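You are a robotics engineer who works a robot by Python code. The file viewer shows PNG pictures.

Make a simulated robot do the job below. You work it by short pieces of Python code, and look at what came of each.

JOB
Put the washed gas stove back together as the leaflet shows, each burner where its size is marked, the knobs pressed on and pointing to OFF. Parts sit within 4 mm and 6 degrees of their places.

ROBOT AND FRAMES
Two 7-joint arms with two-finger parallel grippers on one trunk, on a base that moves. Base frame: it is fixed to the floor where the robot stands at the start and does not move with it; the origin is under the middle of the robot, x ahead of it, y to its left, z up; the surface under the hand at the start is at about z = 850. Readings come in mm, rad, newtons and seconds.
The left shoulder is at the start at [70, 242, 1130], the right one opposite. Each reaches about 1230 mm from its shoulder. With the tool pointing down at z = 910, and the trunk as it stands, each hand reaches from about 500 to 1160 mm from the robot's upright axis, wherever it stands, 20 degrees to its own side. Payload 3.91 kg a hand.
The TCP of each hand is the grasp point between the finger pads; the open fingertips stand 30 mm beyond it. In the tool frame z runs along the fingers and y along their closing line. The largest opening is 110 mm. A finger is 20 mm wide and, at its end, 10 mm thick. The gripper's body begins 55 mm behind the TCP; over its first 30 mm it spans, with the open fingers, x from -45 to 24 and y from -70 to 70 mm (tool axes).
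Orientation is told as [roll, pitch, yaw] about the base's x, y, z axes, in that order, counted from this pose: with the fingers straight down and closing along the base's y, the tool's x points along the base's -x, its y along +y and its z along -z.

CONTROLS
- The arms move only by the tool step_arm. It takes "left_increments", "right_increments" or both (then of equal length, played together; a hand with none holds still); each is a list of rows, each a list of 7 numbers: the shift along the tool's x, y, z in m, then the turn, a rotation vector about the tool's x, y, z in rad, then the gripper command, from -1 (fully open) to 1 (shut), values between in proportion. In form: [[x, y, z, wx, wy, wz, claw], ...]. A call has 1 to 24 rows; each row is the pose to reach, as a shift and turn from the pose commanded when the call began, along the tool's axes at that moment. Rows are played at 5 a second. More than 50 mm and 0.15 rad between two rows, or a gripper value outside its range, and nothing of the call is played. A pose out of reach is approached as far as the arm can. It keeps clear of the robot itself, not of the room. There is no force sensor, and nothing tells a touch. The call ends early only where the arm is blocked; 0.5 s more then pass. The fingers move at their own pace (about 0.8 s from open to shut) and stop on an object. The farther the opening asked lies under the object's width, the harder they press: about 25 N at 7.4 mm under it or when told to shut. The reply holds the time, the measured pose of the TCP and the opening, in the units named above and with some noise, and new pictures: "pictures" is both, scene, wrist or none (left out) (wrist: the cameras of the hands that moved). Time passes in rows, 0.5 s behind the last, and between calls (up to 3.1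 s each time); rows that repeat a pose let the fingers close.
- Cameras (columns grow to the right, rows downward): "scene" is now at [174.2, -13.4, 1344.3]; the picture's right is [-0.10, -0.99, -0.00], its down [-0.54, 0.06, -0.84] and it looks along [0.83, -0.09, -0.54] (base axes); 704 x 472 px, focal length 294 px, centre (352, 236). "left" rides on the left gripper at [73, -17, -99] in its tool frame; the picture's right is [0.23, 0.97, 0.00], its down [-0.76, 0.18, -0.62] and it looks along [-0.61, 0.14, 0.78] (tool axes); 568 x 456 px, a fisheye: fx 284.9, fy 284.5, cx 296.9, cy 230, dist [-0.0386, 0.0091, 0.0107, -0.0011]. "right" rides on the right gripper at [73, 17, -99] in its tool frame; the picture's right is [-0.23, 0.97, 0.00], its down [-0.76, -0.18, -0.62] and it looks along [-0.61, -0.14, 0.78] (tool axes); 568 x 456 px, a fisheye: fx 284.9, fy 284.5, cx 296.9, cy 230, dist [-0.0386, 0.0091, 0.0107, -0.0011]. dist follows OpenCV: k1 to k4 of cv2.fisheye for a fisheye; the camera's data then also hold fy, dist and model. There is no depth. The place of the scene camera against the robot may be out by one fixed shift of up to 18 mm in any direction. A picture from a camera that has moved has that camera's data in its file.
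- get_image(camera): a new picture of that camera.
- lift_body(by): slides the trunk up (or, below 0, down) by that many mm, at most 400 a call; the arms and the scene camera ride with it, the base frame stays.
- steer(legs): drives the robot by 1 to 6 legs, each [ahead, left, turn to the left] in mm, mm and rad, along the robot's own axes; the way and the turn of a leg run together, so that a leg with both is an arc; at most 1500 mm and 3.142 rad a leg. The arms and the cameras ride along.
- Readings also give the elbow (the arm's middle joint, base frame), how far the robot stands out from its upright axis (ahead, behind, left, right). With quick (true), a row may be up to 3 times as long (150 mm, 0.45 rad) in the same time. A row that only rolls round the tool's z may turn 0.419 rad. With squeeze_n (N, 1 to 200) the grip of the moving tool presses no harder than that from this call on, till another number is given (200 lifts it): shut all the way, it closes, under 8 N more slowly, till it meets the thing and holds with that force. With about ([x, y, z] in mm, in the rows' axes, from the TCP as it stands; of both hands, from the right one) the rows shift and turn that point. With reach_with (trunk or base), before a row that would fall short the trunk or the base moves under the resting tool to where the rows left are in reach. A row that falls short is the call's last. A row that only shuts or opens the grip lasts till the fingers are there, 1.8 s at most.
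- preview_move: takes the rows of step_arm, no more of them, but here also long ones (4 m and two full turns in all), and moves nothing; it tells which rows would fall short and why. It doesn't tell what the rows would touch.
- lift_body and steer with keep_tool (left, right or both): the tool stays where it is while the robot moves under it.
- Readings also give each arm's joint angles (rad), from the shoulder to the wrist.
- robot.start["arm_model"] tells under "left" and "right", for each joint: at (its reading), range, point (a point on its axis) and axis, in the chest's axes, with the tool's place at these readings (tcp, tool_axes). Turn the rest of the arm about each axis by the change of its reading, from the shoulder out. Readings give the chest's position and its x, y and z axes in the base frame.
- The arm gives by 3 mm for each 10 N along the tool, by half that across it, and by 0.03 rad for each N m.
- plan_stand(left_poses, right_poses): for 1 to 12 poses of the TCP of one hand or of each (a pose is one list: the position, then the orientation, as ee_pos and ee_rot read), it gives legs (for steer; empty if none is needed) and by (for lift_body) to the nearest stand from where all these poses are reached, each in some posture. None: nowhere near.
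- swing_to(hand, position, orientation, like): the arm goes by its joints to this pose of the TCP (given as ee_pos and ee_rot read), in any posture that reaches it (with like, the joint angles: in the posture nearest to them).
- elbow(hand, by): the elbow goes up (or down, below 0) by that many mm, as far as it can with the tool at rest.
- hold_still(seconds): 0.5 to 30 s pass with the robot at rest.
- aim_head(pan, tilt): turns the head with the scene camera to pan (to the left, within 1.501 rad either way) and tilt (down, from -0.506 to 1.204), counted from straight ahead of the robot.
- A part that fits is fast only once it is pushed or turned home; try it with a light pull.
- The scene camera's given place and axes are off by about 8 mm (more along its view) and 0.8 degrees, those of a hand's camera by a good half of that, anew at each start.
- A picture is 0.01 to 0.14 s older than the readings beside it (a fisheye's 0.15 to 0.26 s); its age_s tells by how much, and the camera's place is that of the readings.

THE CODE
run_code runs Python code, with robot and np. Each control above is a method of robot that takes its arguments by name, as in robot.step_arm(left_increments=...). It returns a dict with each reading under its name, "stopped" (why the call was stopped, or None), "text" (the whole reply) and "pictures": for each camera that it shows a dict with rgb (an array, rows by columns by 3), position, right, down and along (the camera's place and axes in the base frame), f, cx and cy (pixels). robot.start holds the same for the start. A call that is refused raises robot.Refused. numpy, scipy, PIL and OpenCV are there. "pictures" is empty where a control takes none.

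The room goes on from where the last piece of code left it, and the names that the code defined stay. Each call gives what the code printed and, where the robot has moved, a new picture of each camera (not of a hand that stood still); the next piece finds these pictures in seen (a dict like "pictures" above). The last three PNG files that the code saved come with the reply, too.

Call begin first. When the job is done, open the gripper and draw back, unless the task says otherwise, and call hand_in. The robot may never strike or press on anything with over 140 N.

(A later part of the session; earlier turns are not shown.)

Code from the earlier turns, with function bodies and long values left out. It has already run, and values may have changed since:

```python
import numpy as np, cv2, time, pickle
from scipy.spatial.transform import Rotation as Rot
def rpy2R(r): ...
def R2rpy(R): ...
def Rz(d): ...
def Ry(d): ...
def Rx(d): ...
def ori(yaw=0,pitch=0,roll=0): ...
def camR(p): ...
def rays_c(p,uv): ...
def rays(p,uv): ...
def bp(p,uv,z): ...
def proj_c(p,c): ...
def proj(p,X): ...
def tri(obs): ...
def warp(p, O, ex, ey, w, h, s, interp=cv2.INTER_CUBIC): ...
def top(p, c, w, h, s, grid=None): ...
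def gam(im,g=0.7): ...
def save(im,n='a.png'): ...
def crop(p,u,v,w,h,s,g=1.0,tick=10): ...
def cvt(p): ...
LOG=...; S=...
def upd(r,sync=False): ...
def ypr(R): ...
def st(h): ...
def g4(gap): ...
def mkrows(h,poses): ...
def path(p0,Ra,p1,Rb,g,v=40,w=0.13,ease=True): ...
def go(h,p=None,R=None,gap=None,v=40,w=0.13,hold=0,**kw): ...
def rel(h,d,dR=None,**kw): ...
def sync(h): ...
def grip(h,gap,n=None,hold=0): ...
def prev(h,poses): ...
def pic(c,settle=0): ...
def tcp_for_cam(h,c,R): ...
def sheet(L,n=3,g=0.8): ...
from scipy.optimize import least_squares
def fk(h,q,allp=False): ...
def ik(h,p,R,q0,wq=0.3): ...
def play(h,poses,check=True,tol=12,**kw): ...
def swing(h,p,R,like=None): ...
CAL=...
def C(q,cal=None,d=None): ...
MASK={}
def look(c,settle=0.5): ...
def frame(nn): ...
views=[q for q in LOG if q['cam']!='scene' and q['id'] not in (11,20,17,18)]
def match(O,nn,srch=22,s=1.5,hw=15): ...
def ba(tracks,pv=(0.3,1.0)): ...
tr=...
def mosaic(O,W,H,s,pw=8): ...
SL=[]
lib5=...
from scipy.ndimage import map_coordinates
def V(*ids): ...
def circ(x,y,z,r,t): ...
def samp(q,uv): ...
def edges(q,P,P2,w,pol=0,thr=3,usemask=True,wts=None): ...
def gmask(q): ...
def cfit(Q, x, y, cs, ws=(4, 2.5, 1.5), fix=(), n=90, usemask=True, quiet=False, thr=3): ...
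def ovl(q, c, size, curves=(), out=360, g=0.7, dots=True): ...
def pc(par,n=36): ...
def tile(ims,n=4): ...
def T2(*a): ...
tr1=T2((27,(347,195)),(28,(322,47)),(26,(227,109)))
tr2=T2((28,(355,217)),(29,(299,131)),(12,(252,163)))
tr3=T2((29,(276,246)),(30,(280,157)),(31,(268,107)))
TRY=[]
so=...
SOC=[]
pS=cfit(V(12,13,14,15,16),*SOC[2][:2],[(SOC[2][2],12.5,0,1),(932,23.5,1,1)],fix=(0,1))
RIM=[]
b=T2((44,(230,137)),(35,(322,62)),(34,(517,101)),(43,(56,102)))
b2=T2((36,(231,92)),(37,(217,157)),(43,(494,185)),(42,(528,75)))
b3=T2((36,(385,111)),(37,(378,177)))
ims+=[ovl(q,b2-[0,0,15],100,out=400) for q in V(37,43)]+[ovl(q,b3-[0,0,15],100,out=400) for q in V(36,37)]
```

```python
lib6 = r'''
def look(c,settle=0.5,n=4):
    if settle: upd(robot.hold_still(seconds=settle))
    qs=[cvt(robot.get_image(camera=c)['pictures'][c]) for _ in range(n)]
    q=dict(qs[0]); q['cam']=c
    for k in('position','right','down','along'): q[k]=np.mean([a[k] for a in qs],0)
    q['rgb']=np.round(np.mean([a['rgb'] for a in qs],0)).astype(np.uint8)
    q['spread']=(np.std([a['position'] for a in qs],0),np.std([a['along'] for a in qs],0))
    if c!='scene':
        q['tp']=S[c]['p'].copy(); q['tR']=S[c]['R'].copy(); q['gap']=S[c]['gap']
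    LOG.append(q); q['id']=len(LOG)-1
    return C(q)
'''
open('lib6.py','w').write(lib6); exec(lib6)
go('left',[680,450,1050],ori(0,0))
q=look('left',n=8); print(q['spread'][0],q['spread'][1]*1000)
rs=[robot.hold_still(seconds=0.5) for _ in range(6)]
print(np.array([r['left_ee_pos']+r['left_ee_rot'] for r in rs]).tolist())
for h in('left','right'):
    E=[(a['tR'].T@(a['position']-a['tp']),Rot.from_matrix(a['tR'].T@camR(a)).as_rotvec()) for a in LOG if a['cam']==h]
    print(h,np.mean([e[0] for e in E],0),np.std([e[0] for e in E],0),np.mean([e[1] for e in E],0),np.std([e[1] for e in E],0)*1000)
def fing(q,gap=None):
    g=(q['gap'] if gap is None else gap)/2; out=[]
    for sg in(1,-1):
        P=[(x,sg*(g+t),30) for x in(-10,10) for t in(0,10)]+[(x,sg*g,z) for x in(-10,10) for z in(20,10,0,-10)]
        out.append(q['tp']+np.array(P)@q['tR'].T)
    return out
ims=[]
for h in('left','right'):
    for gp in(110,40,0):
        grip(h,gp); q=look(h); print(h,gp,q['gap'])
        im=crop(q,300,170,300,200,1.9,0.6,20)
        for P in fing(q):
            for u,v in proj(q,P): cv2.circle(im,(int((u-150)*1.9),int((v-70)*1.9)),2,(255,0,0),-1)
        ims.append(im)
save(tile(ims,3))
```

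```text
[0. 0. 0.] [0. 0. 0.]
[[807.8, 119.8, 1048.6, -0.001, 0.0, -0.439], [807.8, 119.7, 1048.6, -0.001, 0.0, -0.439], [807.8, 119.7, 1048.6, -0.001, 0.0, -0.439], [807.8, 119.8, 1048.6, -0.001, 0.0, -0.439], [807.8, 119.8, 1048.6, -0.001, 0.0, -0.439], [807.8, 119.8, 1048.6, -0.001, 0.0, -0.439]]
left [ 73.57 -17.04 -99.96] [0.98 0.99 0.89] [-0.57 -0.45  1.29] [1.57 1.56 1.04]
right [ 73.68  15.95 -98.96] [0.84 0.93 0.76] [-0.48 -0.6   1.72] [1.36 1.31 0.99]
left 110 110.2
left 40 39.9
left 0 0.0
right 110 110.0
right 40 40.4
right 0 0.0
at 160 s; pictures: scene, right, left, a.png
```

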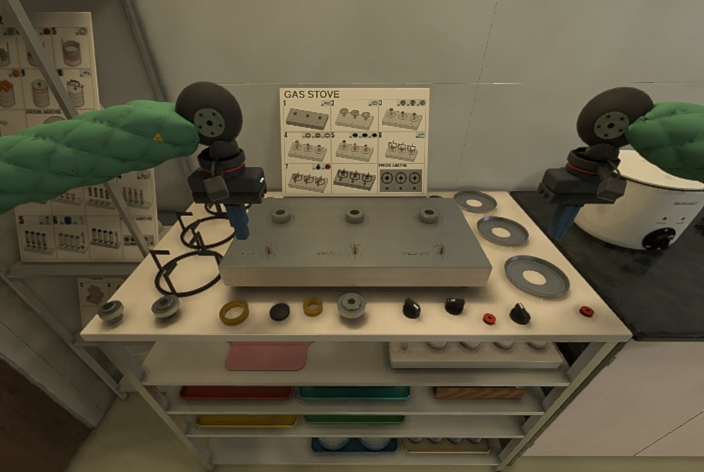

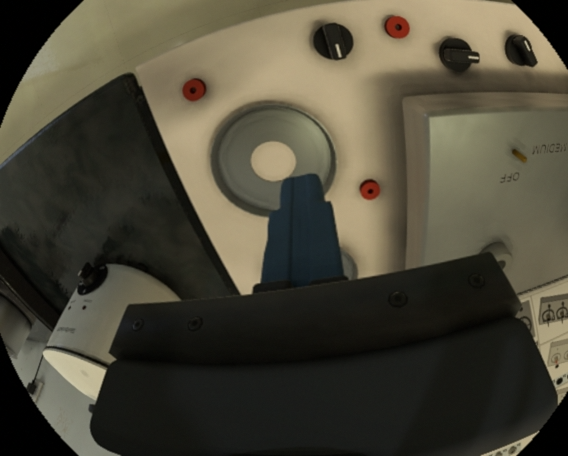

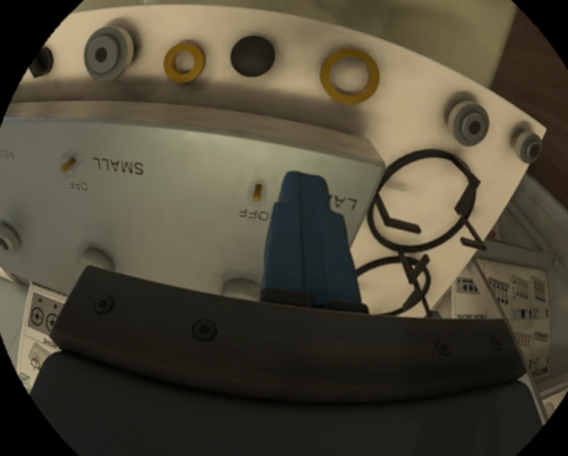

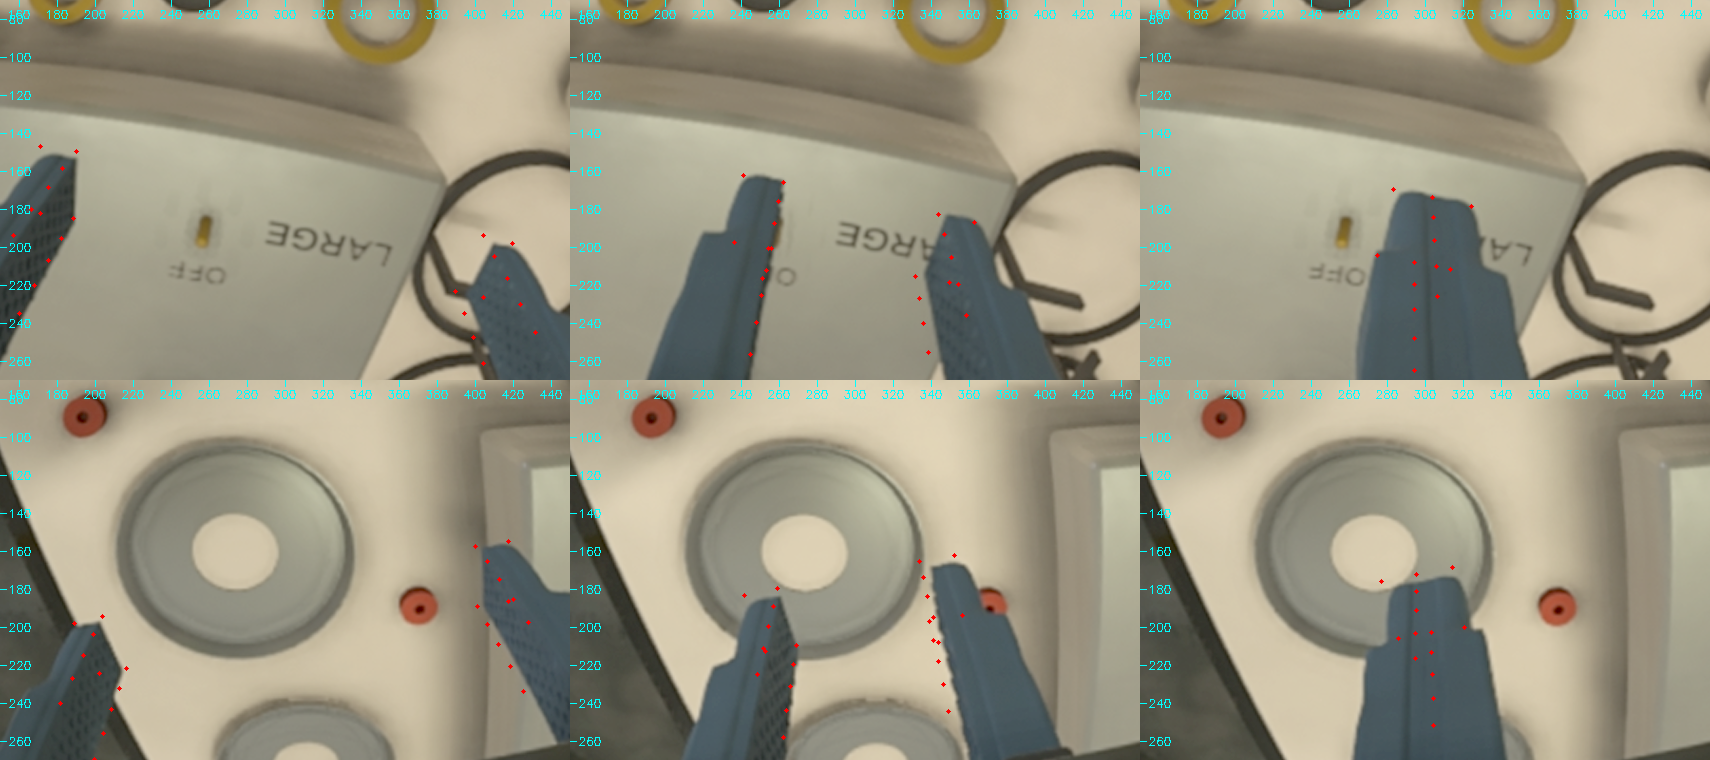

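```python
HE={}
for h in('left','right'):
    A=[a for a in LOG if a['cam']==h]
    E=[(a['tR'].T@(a['position']-a['tp']),a['tR'].T@camR(a)) for a in A]
    t0=np.mean([e[0] for e in E],0); Rm=Rot.from_matrix([e[1] for e in E]).mean().as_matrix(); HE[h]=(t0,Rm)
    for a,e in zip(A,E): print(h,a['id'],a['tp'].round(0),(a['tR']@(e[0]-t0)).round(1),(a['tR']@Rot.from_matrix(e[1]@Rm.T).as_rotvec()*1000).round(1))
views0=views
xa,_=ba(tr,pv=(1.5,3))
def viaTCP(a):
    o=dict(a); t0,Rm=HE[a['cam']]; o['position']=a['tp']+a['tR']@t0; o['right'],o['down'],o['along']=(a['tR']@Rm).T; return o
views=[viaTCP(a) for a in views0]
xb,_=ba(tr,pv=(1.5,3)); views=views0
```

```text
left 1 [ 900.  303. 1181.] [-0.6  2.2  0.4] [ 1.   0.3 -2.3]
left 2 [ 958.  305. 1161.] [-0.2 -0.1 -1.1] [-1.6 -1.1  0.6]
left 3 [ 939.  405. 1099.] [-0.1  0.1  1.4] [-1.8  0.7 -0.3]
left 4 [ 899.  483. 1109.] [0.7 0.6 0.4] [ 0.6  2.8 -0.6]
left 5 [ 879.  484. 1130.] [-1.4 -1.8  0.8] [-1.2 -0.5 -1.2]
left 6 [ 899.  302. 1101.] [0.3 1.2 0.9] [ 0.1  0.6 -0.6]
left 7 [ 928.  184. 1102.] [ 2.  -1.1 -0.3] [ 0.8 -1.1 -0.8]
left 8 [ 878.  234. 1132.] [ 0.6  0.8 -0.2] [ 1.3 -1.6  0.7]
left 9 [ 800.  336. 1131.] [-0.5 -0.5  1.3] [0.4 0.1 0.2]
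left 10 [ 799.  336. 1131.] [-0.4 -2.4 -0.6] [-0.1  0.6  1. ]
left 11 [ 716.  624. 1130.] [2.  0.1 0.4] [-1.6  1.6  1.6]
left 36 [659. 681. 988.] [1.1 0.4 0.4] [ 0.1 -2.9 -0.7]
left 37 [601. 681. 959.] [-0.7 -0.8 -0.6] [-1.8 -1.7 -1. ]
left 38 [ 801.  640. 1038.] [0.2 0.6 0.7] [0.7 1.9 0.5]
left 39 [ 951.  639. 1040.] [ 1.1 -0.8  0.7] [-0.1 -0.3 -1.5]
left 40 [1081.  598. 1051.] [-1.8  0.4 -1.9] [ 0.1 -1.2  0.9]
left 41 [1042.  560. 1050.] [0.6 0.  1.3] [3.7 0.9 1.7]
left 42 [ 762.  431. 1020.] [-0.6  0.6 -0.7] [ 0.5  0.9 -1. ]
left 43 [650. 451. 979.] [-0.2 -0.3  0. ] [ 0.3  2.8 -1.1]
left 44 [631. 291. 969.] [ 0.5 -1.  -1.4] [2.5 1.1 1.1]
left 45 [ 681.  450. 1049.] [-0.2  0.8  0.4] [-0.5 -1.   1. ]
left 46 [ 681.  450. 1049.] [-0.2  0.8  0.4] [-0.5 -1.1  1. ]
left 47 [ 682.  450. 1050.] [-1.3 -0.2 -1.2] [ 0.9 -0.1 -0.8]
left 48 [ 682.  450. 1050.] [-1.2 -0.  -1.2] [-0.2  0.9 -0.9]
right 12 [ 851.  -96. 1132.] [-0.1 -0.1 -0.5] [ 1.6  0.3 -1.9]
right 13 [ 880.  -37. 1111.] [ 0.2  1.2 -1. ] [-0.9 -1.3 -1.8]
right 14 [ 899.   75. 1082.] [ 0.3 -1.6 -0.4] [ 0.  -0.3 -0.6]
right 15 [ 884.  132. 1094.] [0.4 0.2 0.8] [-0.9  2.2 -1.1]
right 16 [ 884.  143. 1098.] [ 0.6 -0.2  0.7] [ 1.1  0.2 -1.1]
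right 17 [ 829.  112. 1114.] [0.7 0.3 0.5] [ 1.9 -0.7  1. ]
right 18 [ 729.   48. 1142.] [-1.1 -0.4 -0.9] [ 1.5  1.1 -0.8]
right 19 [ 729.   49. 1141.] [ 1.3 -1.1 -0.6] [-0.6 -0.9 -1.2]
right 20 [ 581.  -50. 1149.] [ 0.3 -1.4 -0.8] [0.  1.4 0.9]
right 21 [ 861.  197. 1128.] [-0.4  1.   0.8] [ 0.6 -2.3 -0.8]
right 22 [ 901.  249. 1128.] [ 1.  -0.3  0.7] [-0.5  1.8  0.4]
right 23 [ 862.  329. 1118.] [-0.  -0.8  0.1] [-0.6 -1.5  1.1]
right 24 [ 850.  119. 1098.] [ 0.3 -0.2 -0.7] [-0.5  0.7  0. ]
right 25 [ 931.   59. 1148.] [-0.4  1.1  1.6] [-0.1 -1.6 -0.9]
right 26 [ 761. -100. 1099.] [ 1.2 -0.8  0.7] [-1.3 -0.4 -0.3]
right 27 [ 680. -221.  970.] [0.5 0.  0.2] [-0.9 -0.3  1.1]
right 28 [ 791. -221.  960.] [-1.6 -0.9 -0.1] [ 2.3 -0.4  0.7]
right 29 [ 900. -201. 1000.] [-1.  -0.5  1.3] [-0.3  0.5  1.6]
right 30 [1061. -134. 1031.] [-0.9  1.6 -1.1] [-0.7  1.1  0.6]
right 31 [1081. -142. 1030.] [-1.5 -0.2  0.3] [-1.2 -0.5 -0.8]
right 32 [ 760.   20. 1020.] [-0.4 -2.3 -0.6] [-0.3 -1.7  0.1]
right 33 [660. -62. 971.] [0.1 0.2 0. ] [ 2.3  1.4 -0.4]
right 34 [661.  69. 969.] [ 0.2 -0.7 -1.2] [ 0.7 -1.2 -0.4]
right 35 [682. 220. 988.] [-1.1 -1.2 -0.8] [-1.2  1.1  0.5]
right 49 [ 701. -153. 1038.] [-1.1  0.1 -0.1] [-1.2 -0.4  0.9]
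right 50 [ 701. -152. 1038.] [-0.2  1.2  1.1] [0.2 0.3 0.6]
right 51 [ 701. -152. 1038.] [-0.2  1.5  0.9] [-1.  -0.7  0.6]
103 899 median 0.04525539758001839 90% 0.094863671641626 cal [-2.   -1.75 10.29 -3.81  2.94  2.92] [ -2.24   1.41  -4.37   1.26   3.47 -10.83] perview rms [0.62 0.55 0.47 0.68 0.74 0.69]
103 899 median 0.04385715705138284 90% 0.09597851499075283 cal [-1.53 -1.75 10.4  -3.75  1.7   3.21] [ -1.79   1.6   -4.15   1.47   2.43 -10.12] perview rms [0.53 0.43 0.52 0.61 0.59 0.79]
at 160 s; pictures: none, as the robot has not moved
```

```python
lib7 = r'''
def fuse(a):
    if a['cam']=='scene' or a.get('fused'): return a
    t0,Rm=HE[a['cam']]; o=dict(a)
    o['position']=(a['position']+a['tp']+a['tR']@t0)/2
    M=Rot.from_matrix([camR(a),a['tR']@Rm]).mean().as_matrix(); o['right'],o['down'],o['along']=M.T
    o['tR']=M@Rm.T; o['tp']=o['position']-o['tR']@t0; o['fused']=True
    return o
def look(c,settle=0.5,n=2):
    if settle: upd(robot.hold_still(seconds=settle))
    qs=[cvt(robot.get_image(camera=c)['pictures'][c]) for _ in range(n)]
    q=dict(qs[0]); q['cam']=c
    q['rgb']=np.round(np.mean([a['rgb'] for a in qs],0)).astype(np.uint8)
    if c!='scene':
        q['tp']=S[c]['p'].copy(); q['tR']=S[c]['R'].copy(); q['gap']=S[c]['gap']; q['cp']=S[c]['cp'].copy(); q['cR']=S[c]['cR'].copy()
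    q=fuse(q); LOG.append(q); q['id']=len(LOG)-1
    return C(q)
'''
open('lib7.py','w').write(lib7); exec(lib7)
for i in range(len(LOG)): LOG[i]=fuse(LOG[i])
views=[LOG[a['id']] for a in views0]
x,X=ba(tr,pv=(0.4,0.7)); CAL['left']=x[:6];CAL['right']=x[6:12]
ims=[]
for q in V(46,47,48,49,50,51):
    im=crop(q,300,190,280,100,3,0.6,20)
    for P in fing(q):
        for u,v in proj(q,P): cv2.circle(im,(int((u-160)*3),int((v-140)*3)),2,(255,0,0),-1)
    ims.append(im)
save(tile([ims[i] for i in(0,3,1,4,2,5)],2))
```

```text
103 899 median 0.04739588900002852 90% 0.10781653041352356 cal [-1.86 -1.58 10.46 -3.26  2.75  2.91] [ -2.09   1.38  -4.26   0.69   3.24 -10.56] perview rms [0.38 0.35 0.28 0.28 0.35 0.35]
at 160 s; pictures: a.png
```

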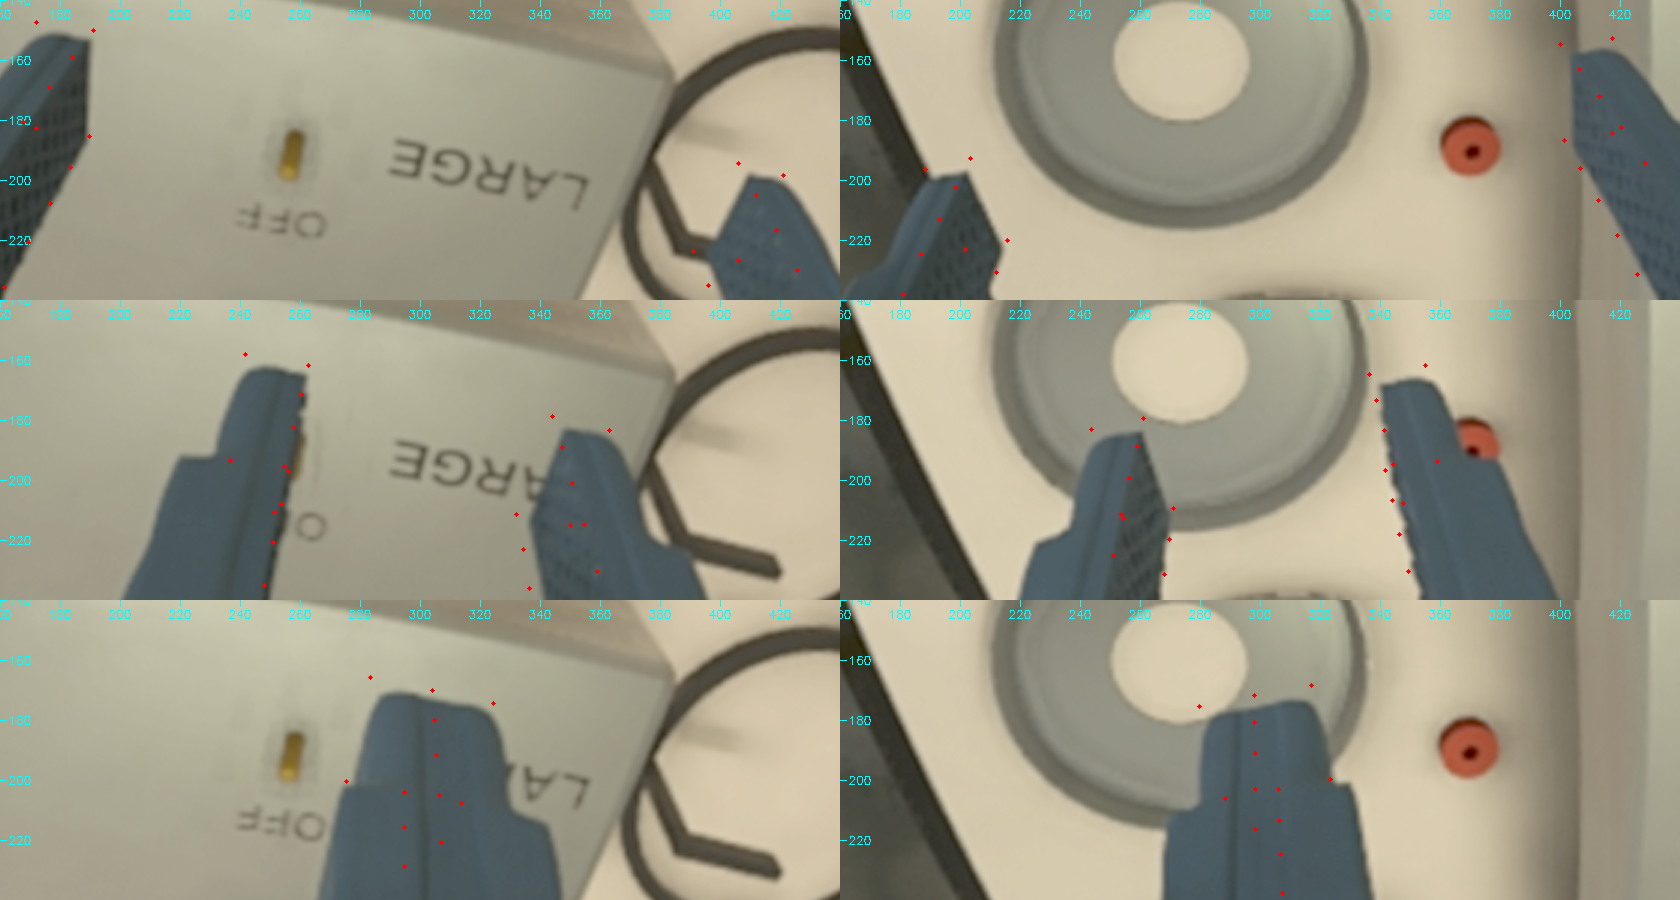

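```python
grip('right',110); grip('left',110)
go('left',[700,560,1080],ori(0,0))
go('right',[620,-195,960],ori(0,-35))
go('right',[610,-190,905],ori(0,-45)); a=look('right'); st('right')
go('right',[580,-30,915],ori(0,-45)); b=look('right'); st('right')
ims=[ovl(a,[*TRY[0][:2],857],170,pc(RIM[0]),out=800),ovl(b,[650,-10,865],200,out=800)]
save(tile(ims,2))
```

```text
right p [ 613.  -192.5  911.5] ypr [  0.2 -43.7  -0.5] gap 109.8 p-cmd [ 3.  -2.5  6.5] rot-cmd [-0.3  1.3 -0.1] q [ 1.19  1.62 -1.48  2.52  0.63 -1.    1.2 ] elb [ 149. -559. 1149.] t 167.6
Traceback (most recent call last):
  File "code25", line 6, in <module>
    go('right',[580,-30,915],ori(0,-45)); b=look('right'); st('right')
    ~~^^^^^^^^^^^^^^^^^^^^^^^^^^^^^^^^^^
RuntimeError: preview: right hand would fall short: row 1, 2, 3, 4, 5, 6, 7 (row 1: joint 4 at its end (1 is at the shoulder); short by 11.0 mm and 0.0 rad; the last pose is in reach with the trunk moved by 200.0 mm; with reach_with the robot looks for a place from which the rows are in reach)
at 168 s; pictures: scene, right, left
```

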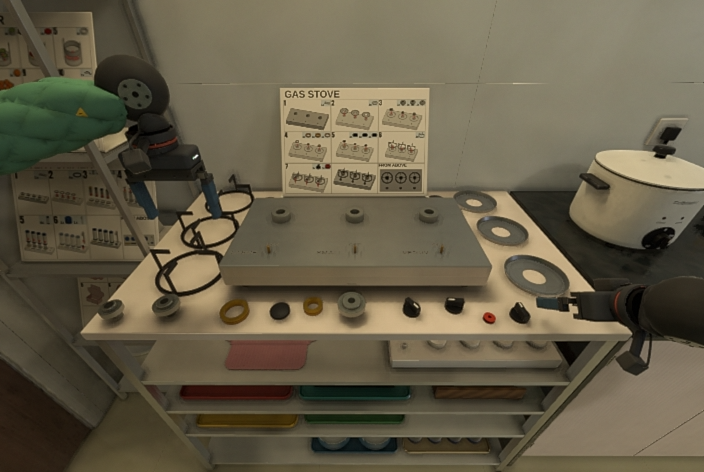

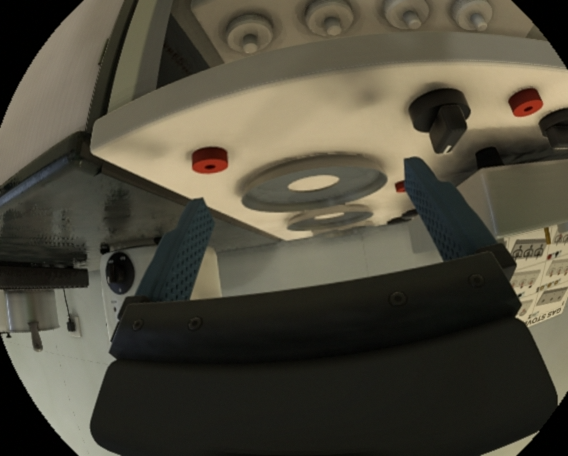

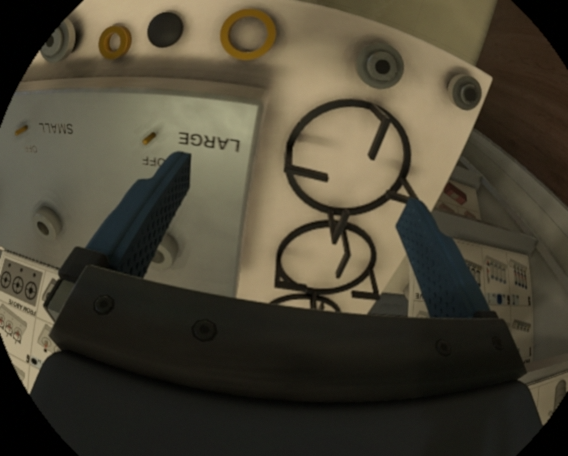

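```python
sync('right')
go('right',[680,-190,980],ori(0,-10)); st('right')
kn=T2((27,(437,60)),(33,(231,101)),(49,(334,42)))
print(kn)
t=np.linspace(0,2*np.pi,48)
im1=ovl(a,[*TRY[0][:2],857],160,pc(RIM[0])+[circ(*TRY[0][:2],852,62,t)],out=1600)[500:1100]
im2=ovl(a,[kn[0],kn[1],868],70,out=533); 
w1=T2((27,(254,101)),(33,(101,160)),(49,(194,90))); print(w1)
im3=ovl(a,[w1[0],w1[1],856],70,out=533); im4=ovl(C(LOG[27]),[kn[0],kn[1],868],70,out=533)
save(np.vstack([im1[:,:1599],np.hstack([im2,im3,im4])]))
```

```text
right p [ 680.6 -190.2  978.8] ypr [  0.2 -10.    0.2] gap 109.8 p-cmd [ 0.6 -0.2 -1.2] rot-cmd [ 0.2 -0.   0.2] q [ 1.38  1.37 -1.32  2.22  1.45 -1.52  0.84] elb [ 281. -537. 1135.] t 169.4
[ 631.98 -105.37  863.67]
[ 643.25 -250.24  858.57]
at 169 s; pictures: scene, right, a.png
```

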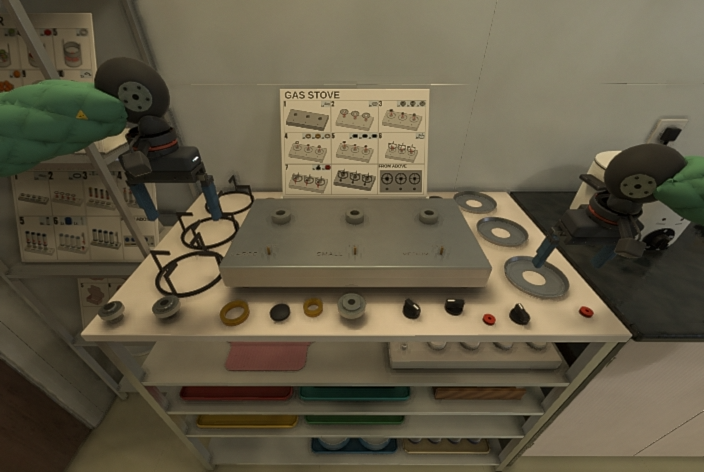

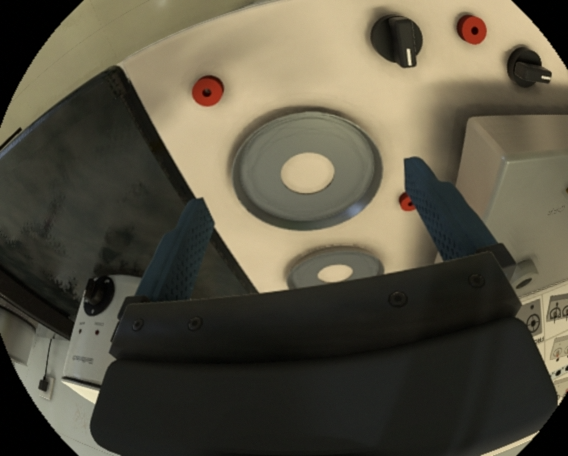

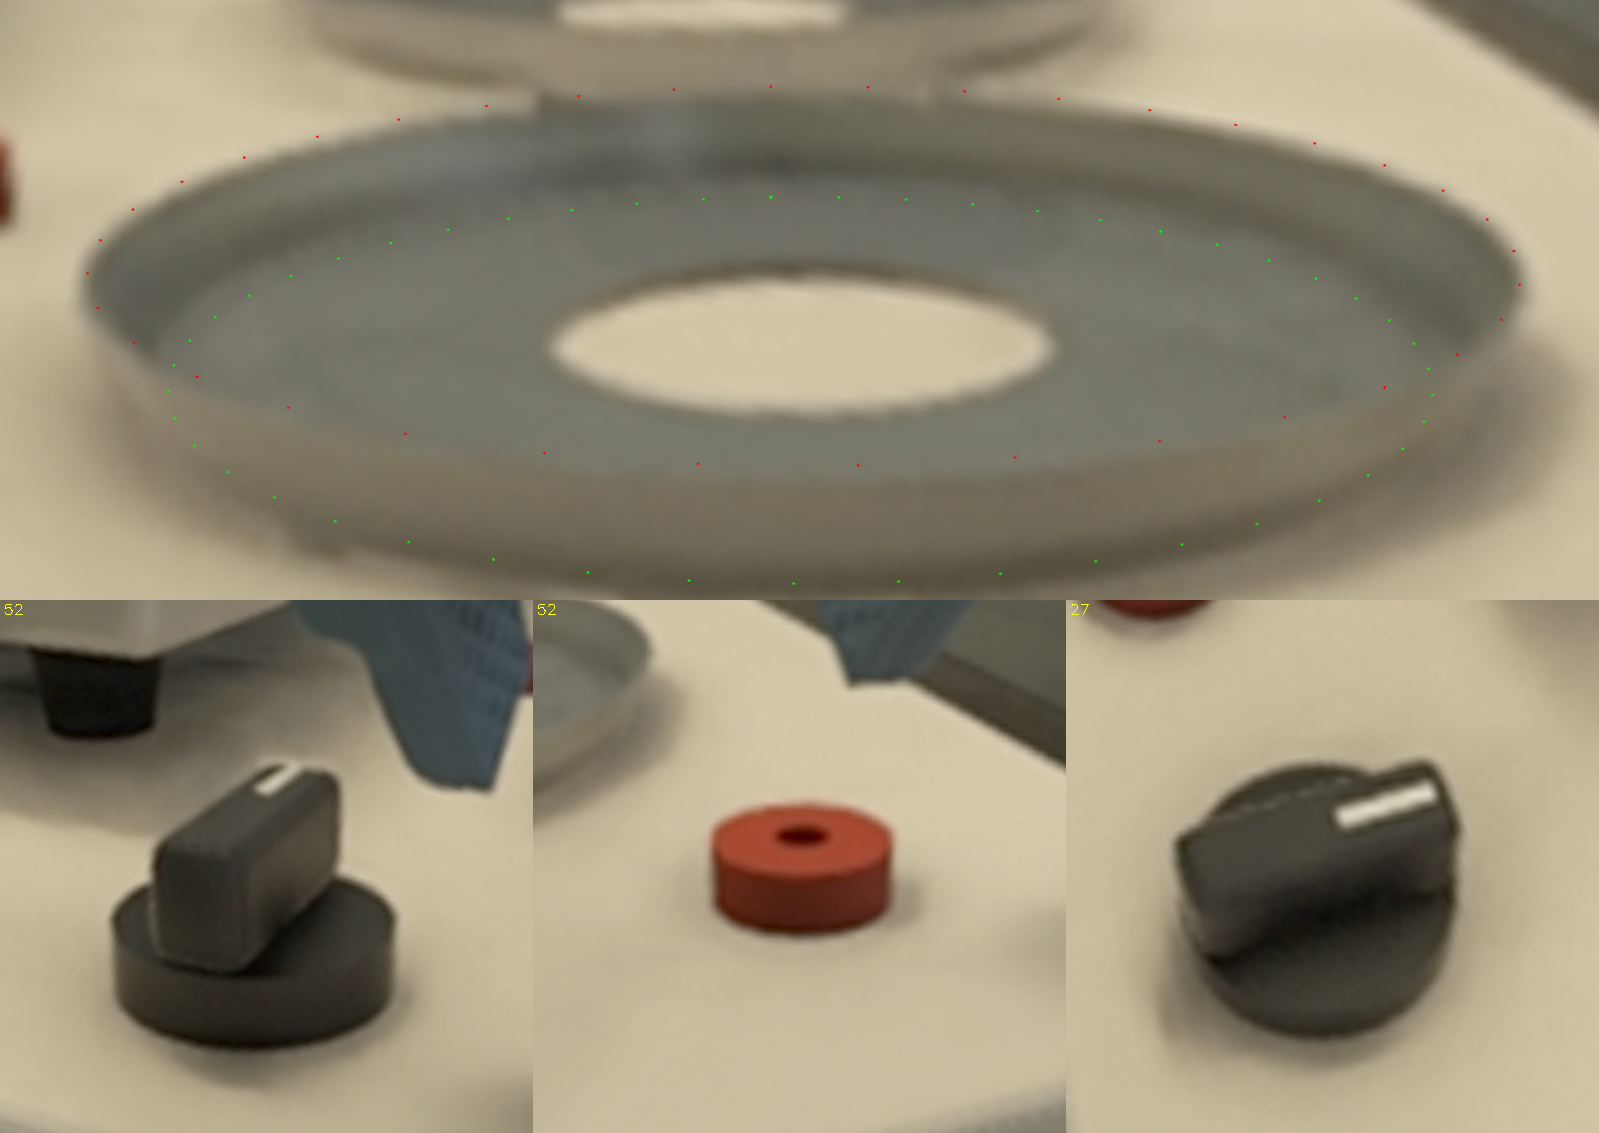

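```python
lib8 = r'''
def settle(h,n=1):
    # average of pose readings; returns true-minus-commanded offset
    q=look(h); return q['tp']-S[h]['cp']
def goto(h,p,R=None,it=1,**kw):
    # go so that the measured pose is the target
    R=S[h]['cR'] if R is None else R; p=np.array(p,float)
    go(h,p,R,**kw)
    for _ in range(it):
        q=look(h); e=p-q['tp']; dR=R@q['tR'].T
        if np.linalg.norm(e)>0.8 or Rot.from_matrix(dR).magnitude()>0.005: rel(h,e,dR)
'''
open('lib8.py','w').write(lib8); exec(lib8)
go('right',[635,-180,930],ori(0,0),gap=0)
goto('right',[635,-180,892],ori(0,0),v=15)
z0=S['right']['cp'][2]
for i in range(9):
    q=look('right'); p_=cfit([q],*TRY[0][:2],[(TRY[0][2],24.6,0,-1)],fix='z',quiet=True,ws=(4,2))
    print(round(S['right']['cp'][2],1),q['tp'].round(1),proj(q,[p_[0],p_[1],p_[2]]).round(2))
    if i and q['tp'][2]-S['right']['cp'][2]-off>3: break
    if i==0: off=q['tp'][2]-S['right']['cp'][2]
    rel('right',[0,0,-2])
rel('right',[0,0,60])
```

```text
Traceback (most recent call last):
  File "code27", line 19, in <module>
    q=look('right'); p_=cfit([q],*TRY[0][:2],[(TRY[0][2],24.6,0,-1)],fix='z',quiet=True,ws=(4,2))
                        ~~~~^^^^^^^^^^^^^^^^^^^^^^^^^^^^^^^^^^^^^^^^^^^^^^^^^^^^^^^^^^^^^^^^^^^^^
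TypeError: 'in <string>' requires string as left operand, not int
at 174 s; pictures: scene, right
```

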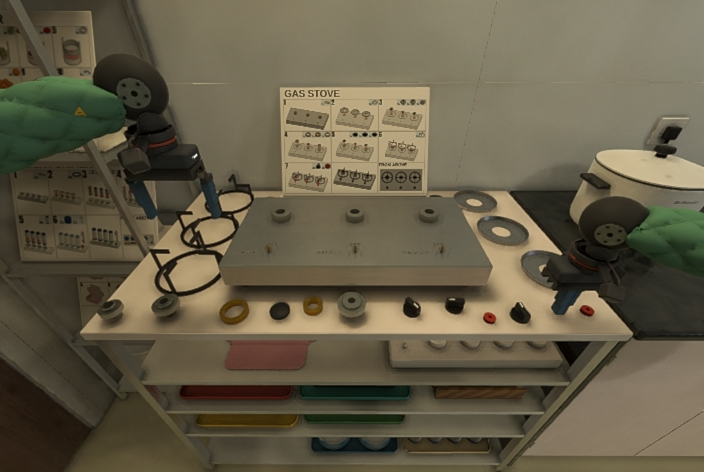

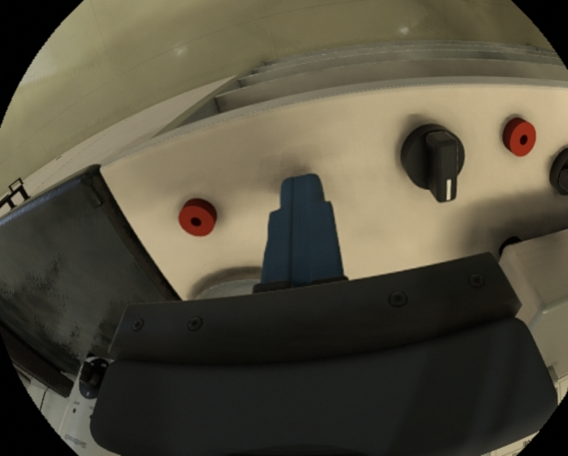

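```python
def redc(q,uv,w=28):
    u,v=int(uv[0]),int(uv[1]); im=q['rgb'][v-w:v+w,u-w:u+w].astype(float)
    m=np.clip((im[...,0]-im[...,1])/(im.sum(2)+1)-0.12,0,0.15); yy,xx=np.mgrid[v-w:v+w,u-w:u+w]
    return np.array([(m*xx).sum(),(m*yy).sum()])/m.sum()
u1,u2=(198,217),(519,137)
for i in range(9):
    q=look('right'); u1=redc(q,u1); u2=redc(q,u2)
    print(round(S['right']['cp'][2],1),q['tp'].round(1),u1,u2)
    if i==0: off=q['tp'][2]-S['right']['cp'][2]
    if q['tp'][2]-S['right']['cp'][2]-off>3: break
    rel('right',[0,0,-2])
rel('right',[0,0,70])
```

```text
892.4 [ 634.5 -180.5  891.5] [197.36 217.06] [518.89 136.4 ]
890.4 [ 634.3 -181.3  889.6] [197.26 218.39] [520.65 137.36]
888.4 [ 633.7 -180.1  887.4] [195.53 220.68] [522.03 138.8 ]
886.4 [ 634.  -180.8  885.5] [195.4  222.81] [524.8  140.31]
884.4 [ 633.9 -180.1  884.6] [193.88 224.51] [525.49 141.36]
882.4 [ 632.7 -181.5  881.8] [193.81 226.  ] [527.24 142.41]
880.4 [ 633.5 -181.3  880. ] [193.25 228.44] [530.09 144.16]
878.4 [ 633.6 -181.1  879.9] [193.23 228.39] [530.2  144.24]
876.4 [ 633.3 -181.1  880.3] [193.14 228.44] [530.11 144.25]
at 183 s; pictures: scene, right
```

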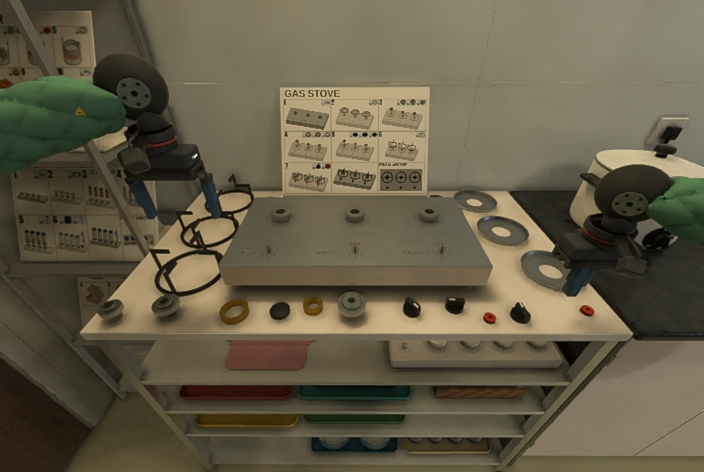

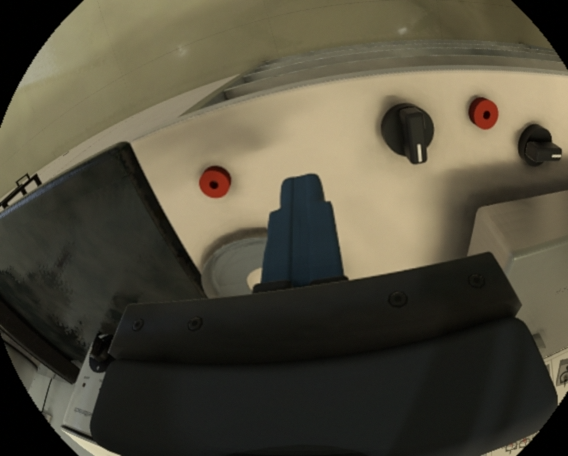

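```python
def vis(c,r=15,maxd=330,cam=None,lo=0,hi=None):
    out=[]; c=np.array(c,float)
    for a in LOG[lo:hi]:
        if a['cam']=='scene' or a['gap']<100 or (cam and a['cam']!=cam): continue
        q=C(a); d=c-q['position']
        if np.linalg.norm(d)>maxd or d@q['along']<0: continue
        uv=proj(q,circ(*c,r,np.linspace(0,6.28,12))).astype(int)
        if uv.min()<0 or uv[:,0].max()>567 or uv[:,1].max()>455: continue
        if MASK[a['cam']][uv[:,1],uv[:,0]].all(): out.append(q)
    return out
RED=(1,-1,0)
WS=[]
for c in (w1,T2((27,(499,51)),(33,(317,64)),(34,(167,129))),T2((28,(459,105)),(29,(450,55)),(49,(370,189)))):
    Q=vis(c); print([q['id'] for q in Q])
    WS.append(cfit(Q,c[0],c[1],[(860,11.7,-1,-1,RED),(852,11.7,1,-1,RED),(860,3.5,0,1)]))
for k,c in enumerate(TRY):
    Q=vis([*c[:2],853],25); print([q['id'] for q in Q]); TRY[k]=cfit(Q,c[0],c[1],[(853.5,24.6,1,-1),(852,24.6,-1,-1),(863,69.3,-1,1)])
for k,c in enumerate(SOC):
    Q=vis([*c[:2],955],14,300); print([q['id'] for q in Q]); SOC[k]=cfit(Q,c[0],c[1],[(955.5,12.3,0,1)])
```

```text
[27, 33, 49, 52]
xy [ 642.92 -250.41] z,r [[860.36, 11.63], [852.05, 10.8], [860.54, 3.34]] med 0.20 n 705
[27, 33, 34, 49, 52]
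xy [622.62 -38.32] z,r [[860.27, 11.7], [851.7, 10.75], [860.46, 3.39]] med 0.32 n 875
[28, 29, 32, 33]
xy [804.62 -90.85] z,r [[861.39, 11.27], [851.44, 7.76], [861.34, 3.17]] med 0.22 n 671
[27, 28, 49, 52]
xy [ 748.19 -192.88] z,r [[853.58, 24.86], [851.73, 24.78], [863.43, 69.15]] med 0.23 n 556
[28, 29]
xy [ 931.88 -187.06] z,r [[854.65, 25.19], [852.56, 24.58], [864.37, 68.55]] med 0.12 n 278
[30, 31]
xy [1101.27 -164.07] z,r [[855.09, 24.9], [853.0, 24.96], [866.58, 67.93]] med 0.11 n 299
[4, 5, 6, 23, 38, 39]
xy [874.55 428.62] z,r [[955.84, 12.21]] med 0.28 n 510
[7, 8, 10, 14, 15, 16, 21]
xy [874.37 238.83] z,r [[957.13, 12.23]] med 0.25 n 564
[13, 14, 15, 16, 24]
xy [875.62  48.9 ] z,r [[956.0, 12.33]] med 0.21 n 454
at 183 s; pictures: none, as the robot has not moved
```

```python
lib9 = r'''
TIP={'right':28.2,'left':28.2}; ZT=851.8
BODY={}
for h,poly in dict(left=[(0,456),(20,380),(38,300),(55,255),(88,260),(156,272),(300,298),(424,308),(500,310),(525,318),(568,420),(568,456)],right=[(0,456),(84,430),(104,340),(120,298),(198,292),(320,279),(434,258),(495,248),(520,280),(528,318),(568,400),(568,456)]).items():
    m=np.ones((456,568),np.uint8); cv2.fillPoly(m,[np.array(poly,np.int32)],0)
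    yy,xx=np.mgrid[:456,:568]; m[np.hypot(xx-297,yy-230)>305]=0; m[:2]=0; m[:,:2]=0; m[:,-2:]=0
    BODY[h]=m
def gmask(q):
    if 'mask' in q: return q['mask']
    m=BODY[q['cam']].copy(); g=q['gap']/2
    for sg in(1,-1):
        for seg in([(30,10),(5,12)],[(10,19),(-20,20)],[(-20,20),(-55,24)]):
            P=[(x,sg*(g+t),z) for z,th in seg for x in(-10.5,10.5) for t in(-0.5,th)]
            uv=proj(q,q['tp']+np.array(P)@q['tR'].T)
            cv2.fillConvexPoly(m,cv2.convexHull(np.round(uv).astype(np.int32)),0)
    q['mask']=cv2.erode(m,np.ones((3,3),np.uint8)); return q['mask']
def tcp(h,tip,R): return np.array(tip,float)-R[:,2]*TIP[h]
def tipof(q): return q['tp']+q['tR'][:,2]*TIP[q['cam']]
def ocirc(c,Ro,z,r,t): return c+circ(0,0,z,r,t)@Ro.T
def ofit(q,c,Ro,cs,ws=(6,3,1.5),sp=(5,5,5),sr=0.1,n=120,thr=3,quiet=False,axes=None):
    # pose of a round object (centre c, rotation Ro) in one picture; sp: prior sigma along axes (default world), sr: tilt sigma
    c0=np.array(c,float); x=np.zeros(5); t=np.linspace(0,2*np.pi,n,endpoint=False); A=np.eye(3) if axes is None else axes
    pose=lambda x:(c0+A@x[:3],Ro@Rot.from_rotvec([x[3]/50,x[4]/50,0]).as_matrix())
    for w in ws:
        cc,RR=pose(x); D=[]; cl=RR.T@(q['position']-cc); az=np.arctan2(cl[1],cl[0]); dh=np.hypot(*cl[:2])
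        for k in cs:
            z,r=k[:2]; e,nm,ok=edges(q,ocirc(cc,RR,z,r,t),ocirc(cc,RR,z,r+1,t),w,k[3],thr,True,k[4] if len(k)>4 else None)
            if k[2]==1: ok&=np.cos(t-az)*dh>r+0.1*dh
            elif k[2]==-1: ok&=np.cos(t-az)*dh<r-0.1*dh
            if ok.sum()>3: D.append((z,r,t[ok],e[ok],nm[ok]))
        def f(x):
            cc,RR=pose(x); fs=0.3*w if w>1.6 else 0.35
            r_=np.concatenate([((proj(q,ocirc(cc,RR,z,r,tt))-e)*nm).sum(1) for z,r,tt,e,nm in D])
            return np.r_[np.sign(r_)*fs*np.sqrt(np.log1p((r_/fs)**2)),x[:3]/np.array(sp),x[3:]/50/sr]
        s=least_squares(f,x); x=s.x
    cc,RR=pose(x)
    if not quiet: print('c',cc.round(2),'axis',RR[:,2].round(3).tolist(),'tilt %.1f'%np.degrees(np.arccos(RR[2,2])),'med %.2f n %d'%(np.median(np.abs(s.fun[:-5])),len(s.fun)-5))
    return cc,RR
def opc(c,Ro,cs,n=48): return [ocirc(c,Ro,k[0],k[1],np.linspace(0,2*np.pi,n,endpoint=False)) for k in cs]
def zoom(q,curves=(),c=(300,150),w=400,h=300,s=2.6,g=0.7):
    im=crop(q,c[0],c[1],w,h,s,g,20).copy(); u0,v0=int(c[0]-w/2),int(c[1]-h/2)
    for k,P in enumerate(curves):
        for u,v in proj(q,np.atleast_2d(P)): cv2.circle(im,(int((u-u0)*s*16),int((v-v0)*s*16)),16,[(255,0,0),(0,255,0),(0,160,255),(255,0,255),(255,255,0),(0,255,255)][k%6],-1,cv2.LINE_AA,4)
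    return im
TRAYM=[(1.9,24.85,1,-1),(0,24.8,-1,-1),(11.6,69.15,-1,1)]
'''
open('lib9.py','w').write(lib9); exec(lib9)
Rg=ori(-90,0,25); c=TRY[0]
tip=np.array([c[0]-66.3,c[1],ZT+5.0])
go('right',[690,-190,990],ori(-45,0,10),gap=12)
goto('right',tcp('right',tip,Rg)-Rg[:,2]*30,Rg); st('right')
q=look('right')
cc,RR=ofit(q,[c[0],c[1],ZT],np.eye(3),TRAYM,sp=(5,5,0.3),sr=0.001)
print(tipof(q))
save(zoom(q,opc(cc,RR,TRAYM)))
```

```text
right p [ 657.  -191.   909.8] ypr [-90.1   0.1  25. ] gap 11.6 p-cmd [-0.6  0.2 -0.5] rot-cmd [ 0.3 -0.1  0.1] q [ 1.3   1.48 -1.44  2.36  1.1  -1.22  2.53] elb [ 224. -552. 1127.] t 188.5
c [ 746.66 -189.67  851.77] axis [0.0, -0.0, 1.0] tilt 0.0 med 0.39 n 18
[ 669.48 -191.74  884.57]
at 189 s; pictures: scene, right, a.png
```

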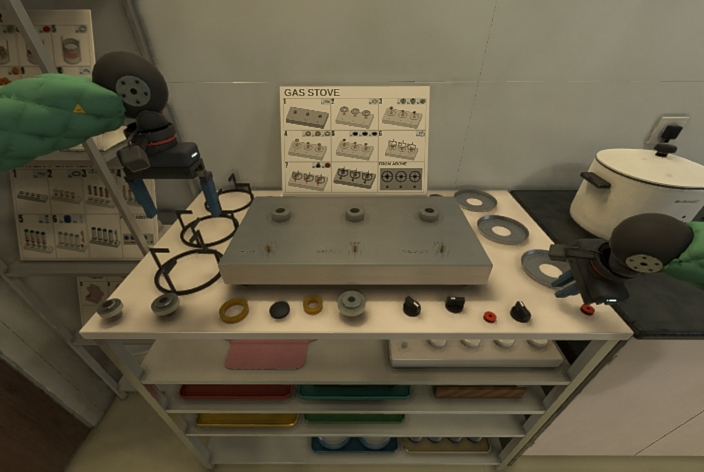

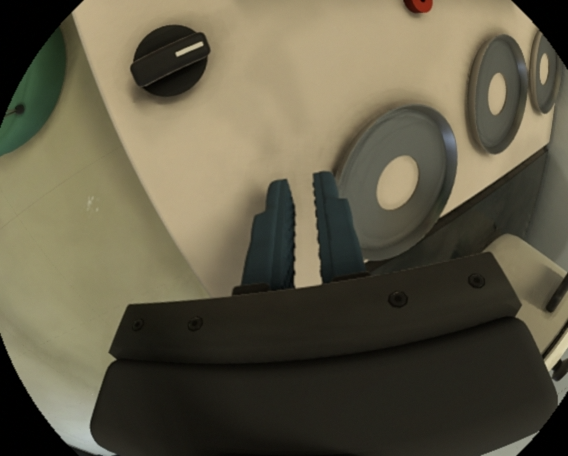

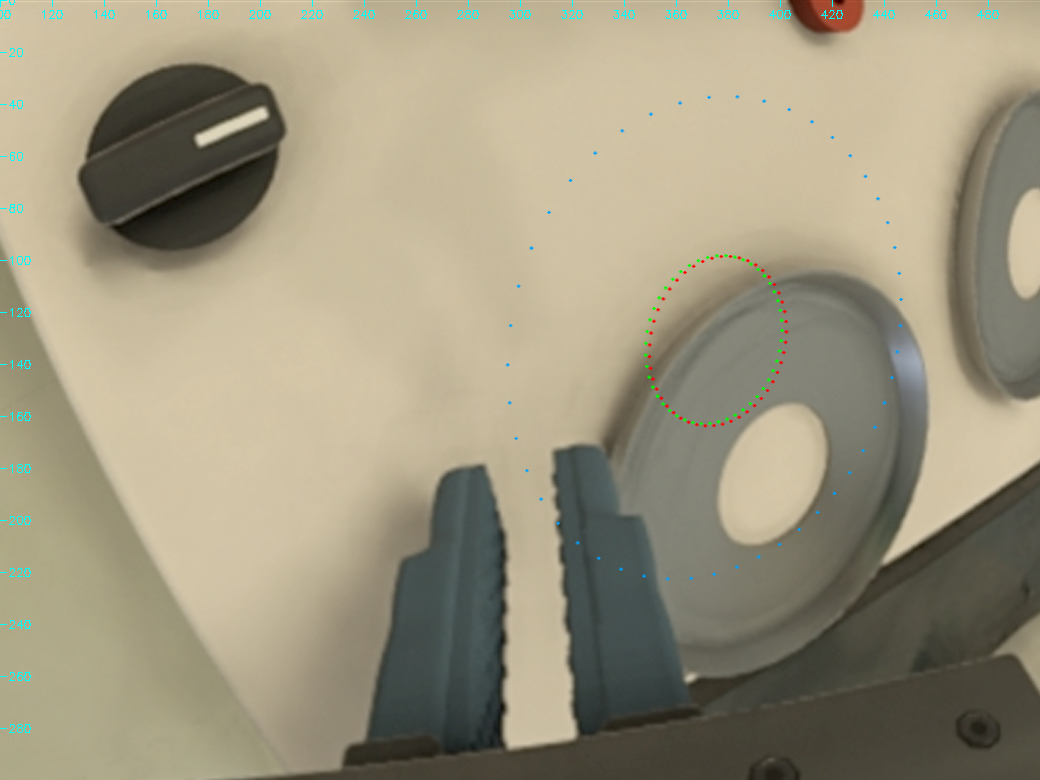

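```python
print(len(LOG))
print(bp(q,(397,182),ZT+1), bp(q,(497,94),ZT+1), bp(q,(170,60),ZT+10))
ims=[]
for i in [52,53,54,55,len(LOG)-3,len(LOG)-1]:
    a=C(LOG[i]); print(i,a['tp'],ypr(a['tR']),a['gap'])
    im=gam(a['rgb'],0.8).copy()
    for P in opc(np.array([*TRY[0][:2],ZT]),np.eye(3),TRAYM)+opc(np.array([*TRY[1][:2],ZT]),np.eye(3),TRAYM):
        for u,v in proj(a,P): cv2.circle(im,(int(u),int(v)),1,(255,0,0),-1)
    ims.append(im)
save(tile(ims,3))
```

```text
66
[ 762.69 -239.32  852.8 ] [ 930.08 -187.86  852.8 ] [ 629.53 -105.28  861.8 ]
52 [ 613.31 -192.58  911.39] [  0.18 -43.7   -0.41] 109.8
53 [ 635.61 -179.74  891.64] [ 0.13 -0.14  0.33] 0.2
54 [ 634.49 -180.66  891.53] [ 0.16 -0.04 -0.14] 0.2
55 [ 634.49 -180.54  891.53] [ 0.16 -0.04 -0.13] 0.2
63 [ 633.28 -181.06  880.33] [-0.32 -0.   -0.23] 0.2
65 [ 657.55 -191.8   910.12] [-90.34   0.28  25.03] 11.6
at 189 s; pictures: a.png
```

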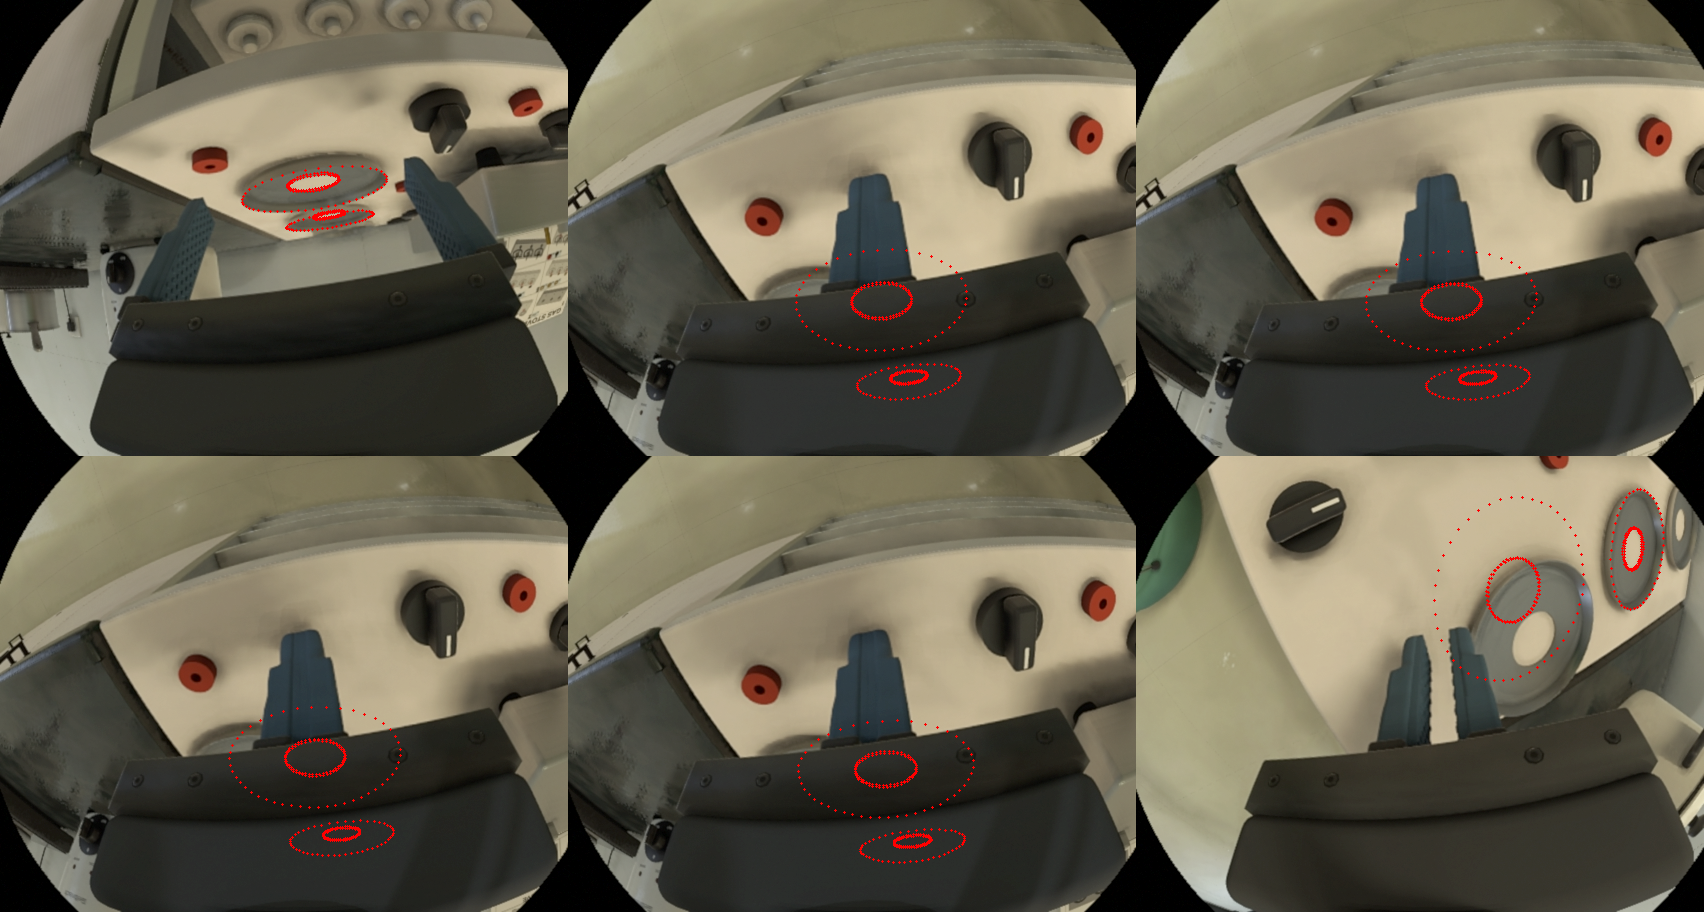

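```python
cc,RR=ofit(q,[762.7,-239.3,ZT],np.eye(3),TRAYM,sp=(5,5,0.3),sr=0.001)
tip=np.array([cc[0]-66.3,cc[1],ZT+5.0])
rel('right',[0,0,15])
goto('right',tcp('right',tip,Rg)-Rg[:,2]*22,Rg); st('right')
q=look('right')
cc,RR=ofit(q,cc,np.eye(3),TRAYM,sp=(5,5,0.3),sr=0.001)
print(tipof(q))
save(zoom(q,opc(cc,RR,TRAYM)))
```

```text
c [ 764.09 -240.85  851.93] axis [-0.0, -0.0, 1.0] tilt 0.0 med 0.07 n 150
right p [ 675.4 -241.2  902.6] ypr [-89.7  -0.2  25. ] gap 11.6 p-cmd [ 0. -2.  0.] rot-cmd [ 0. -0.  0.] q [ 1.28  1.52 -1.42  2.28  1.14 -1.16  2.41] elb [ 204. -550. 1132.] t 191.8
c [ 764.22 -242.32  852.19] axis [-0.0, -0.0, 1.0] tilt 0.0 med 0.09 n 159
[ 686.98 -241.27  876.81]
at 192 s; pictures: scene, right, a.png
```

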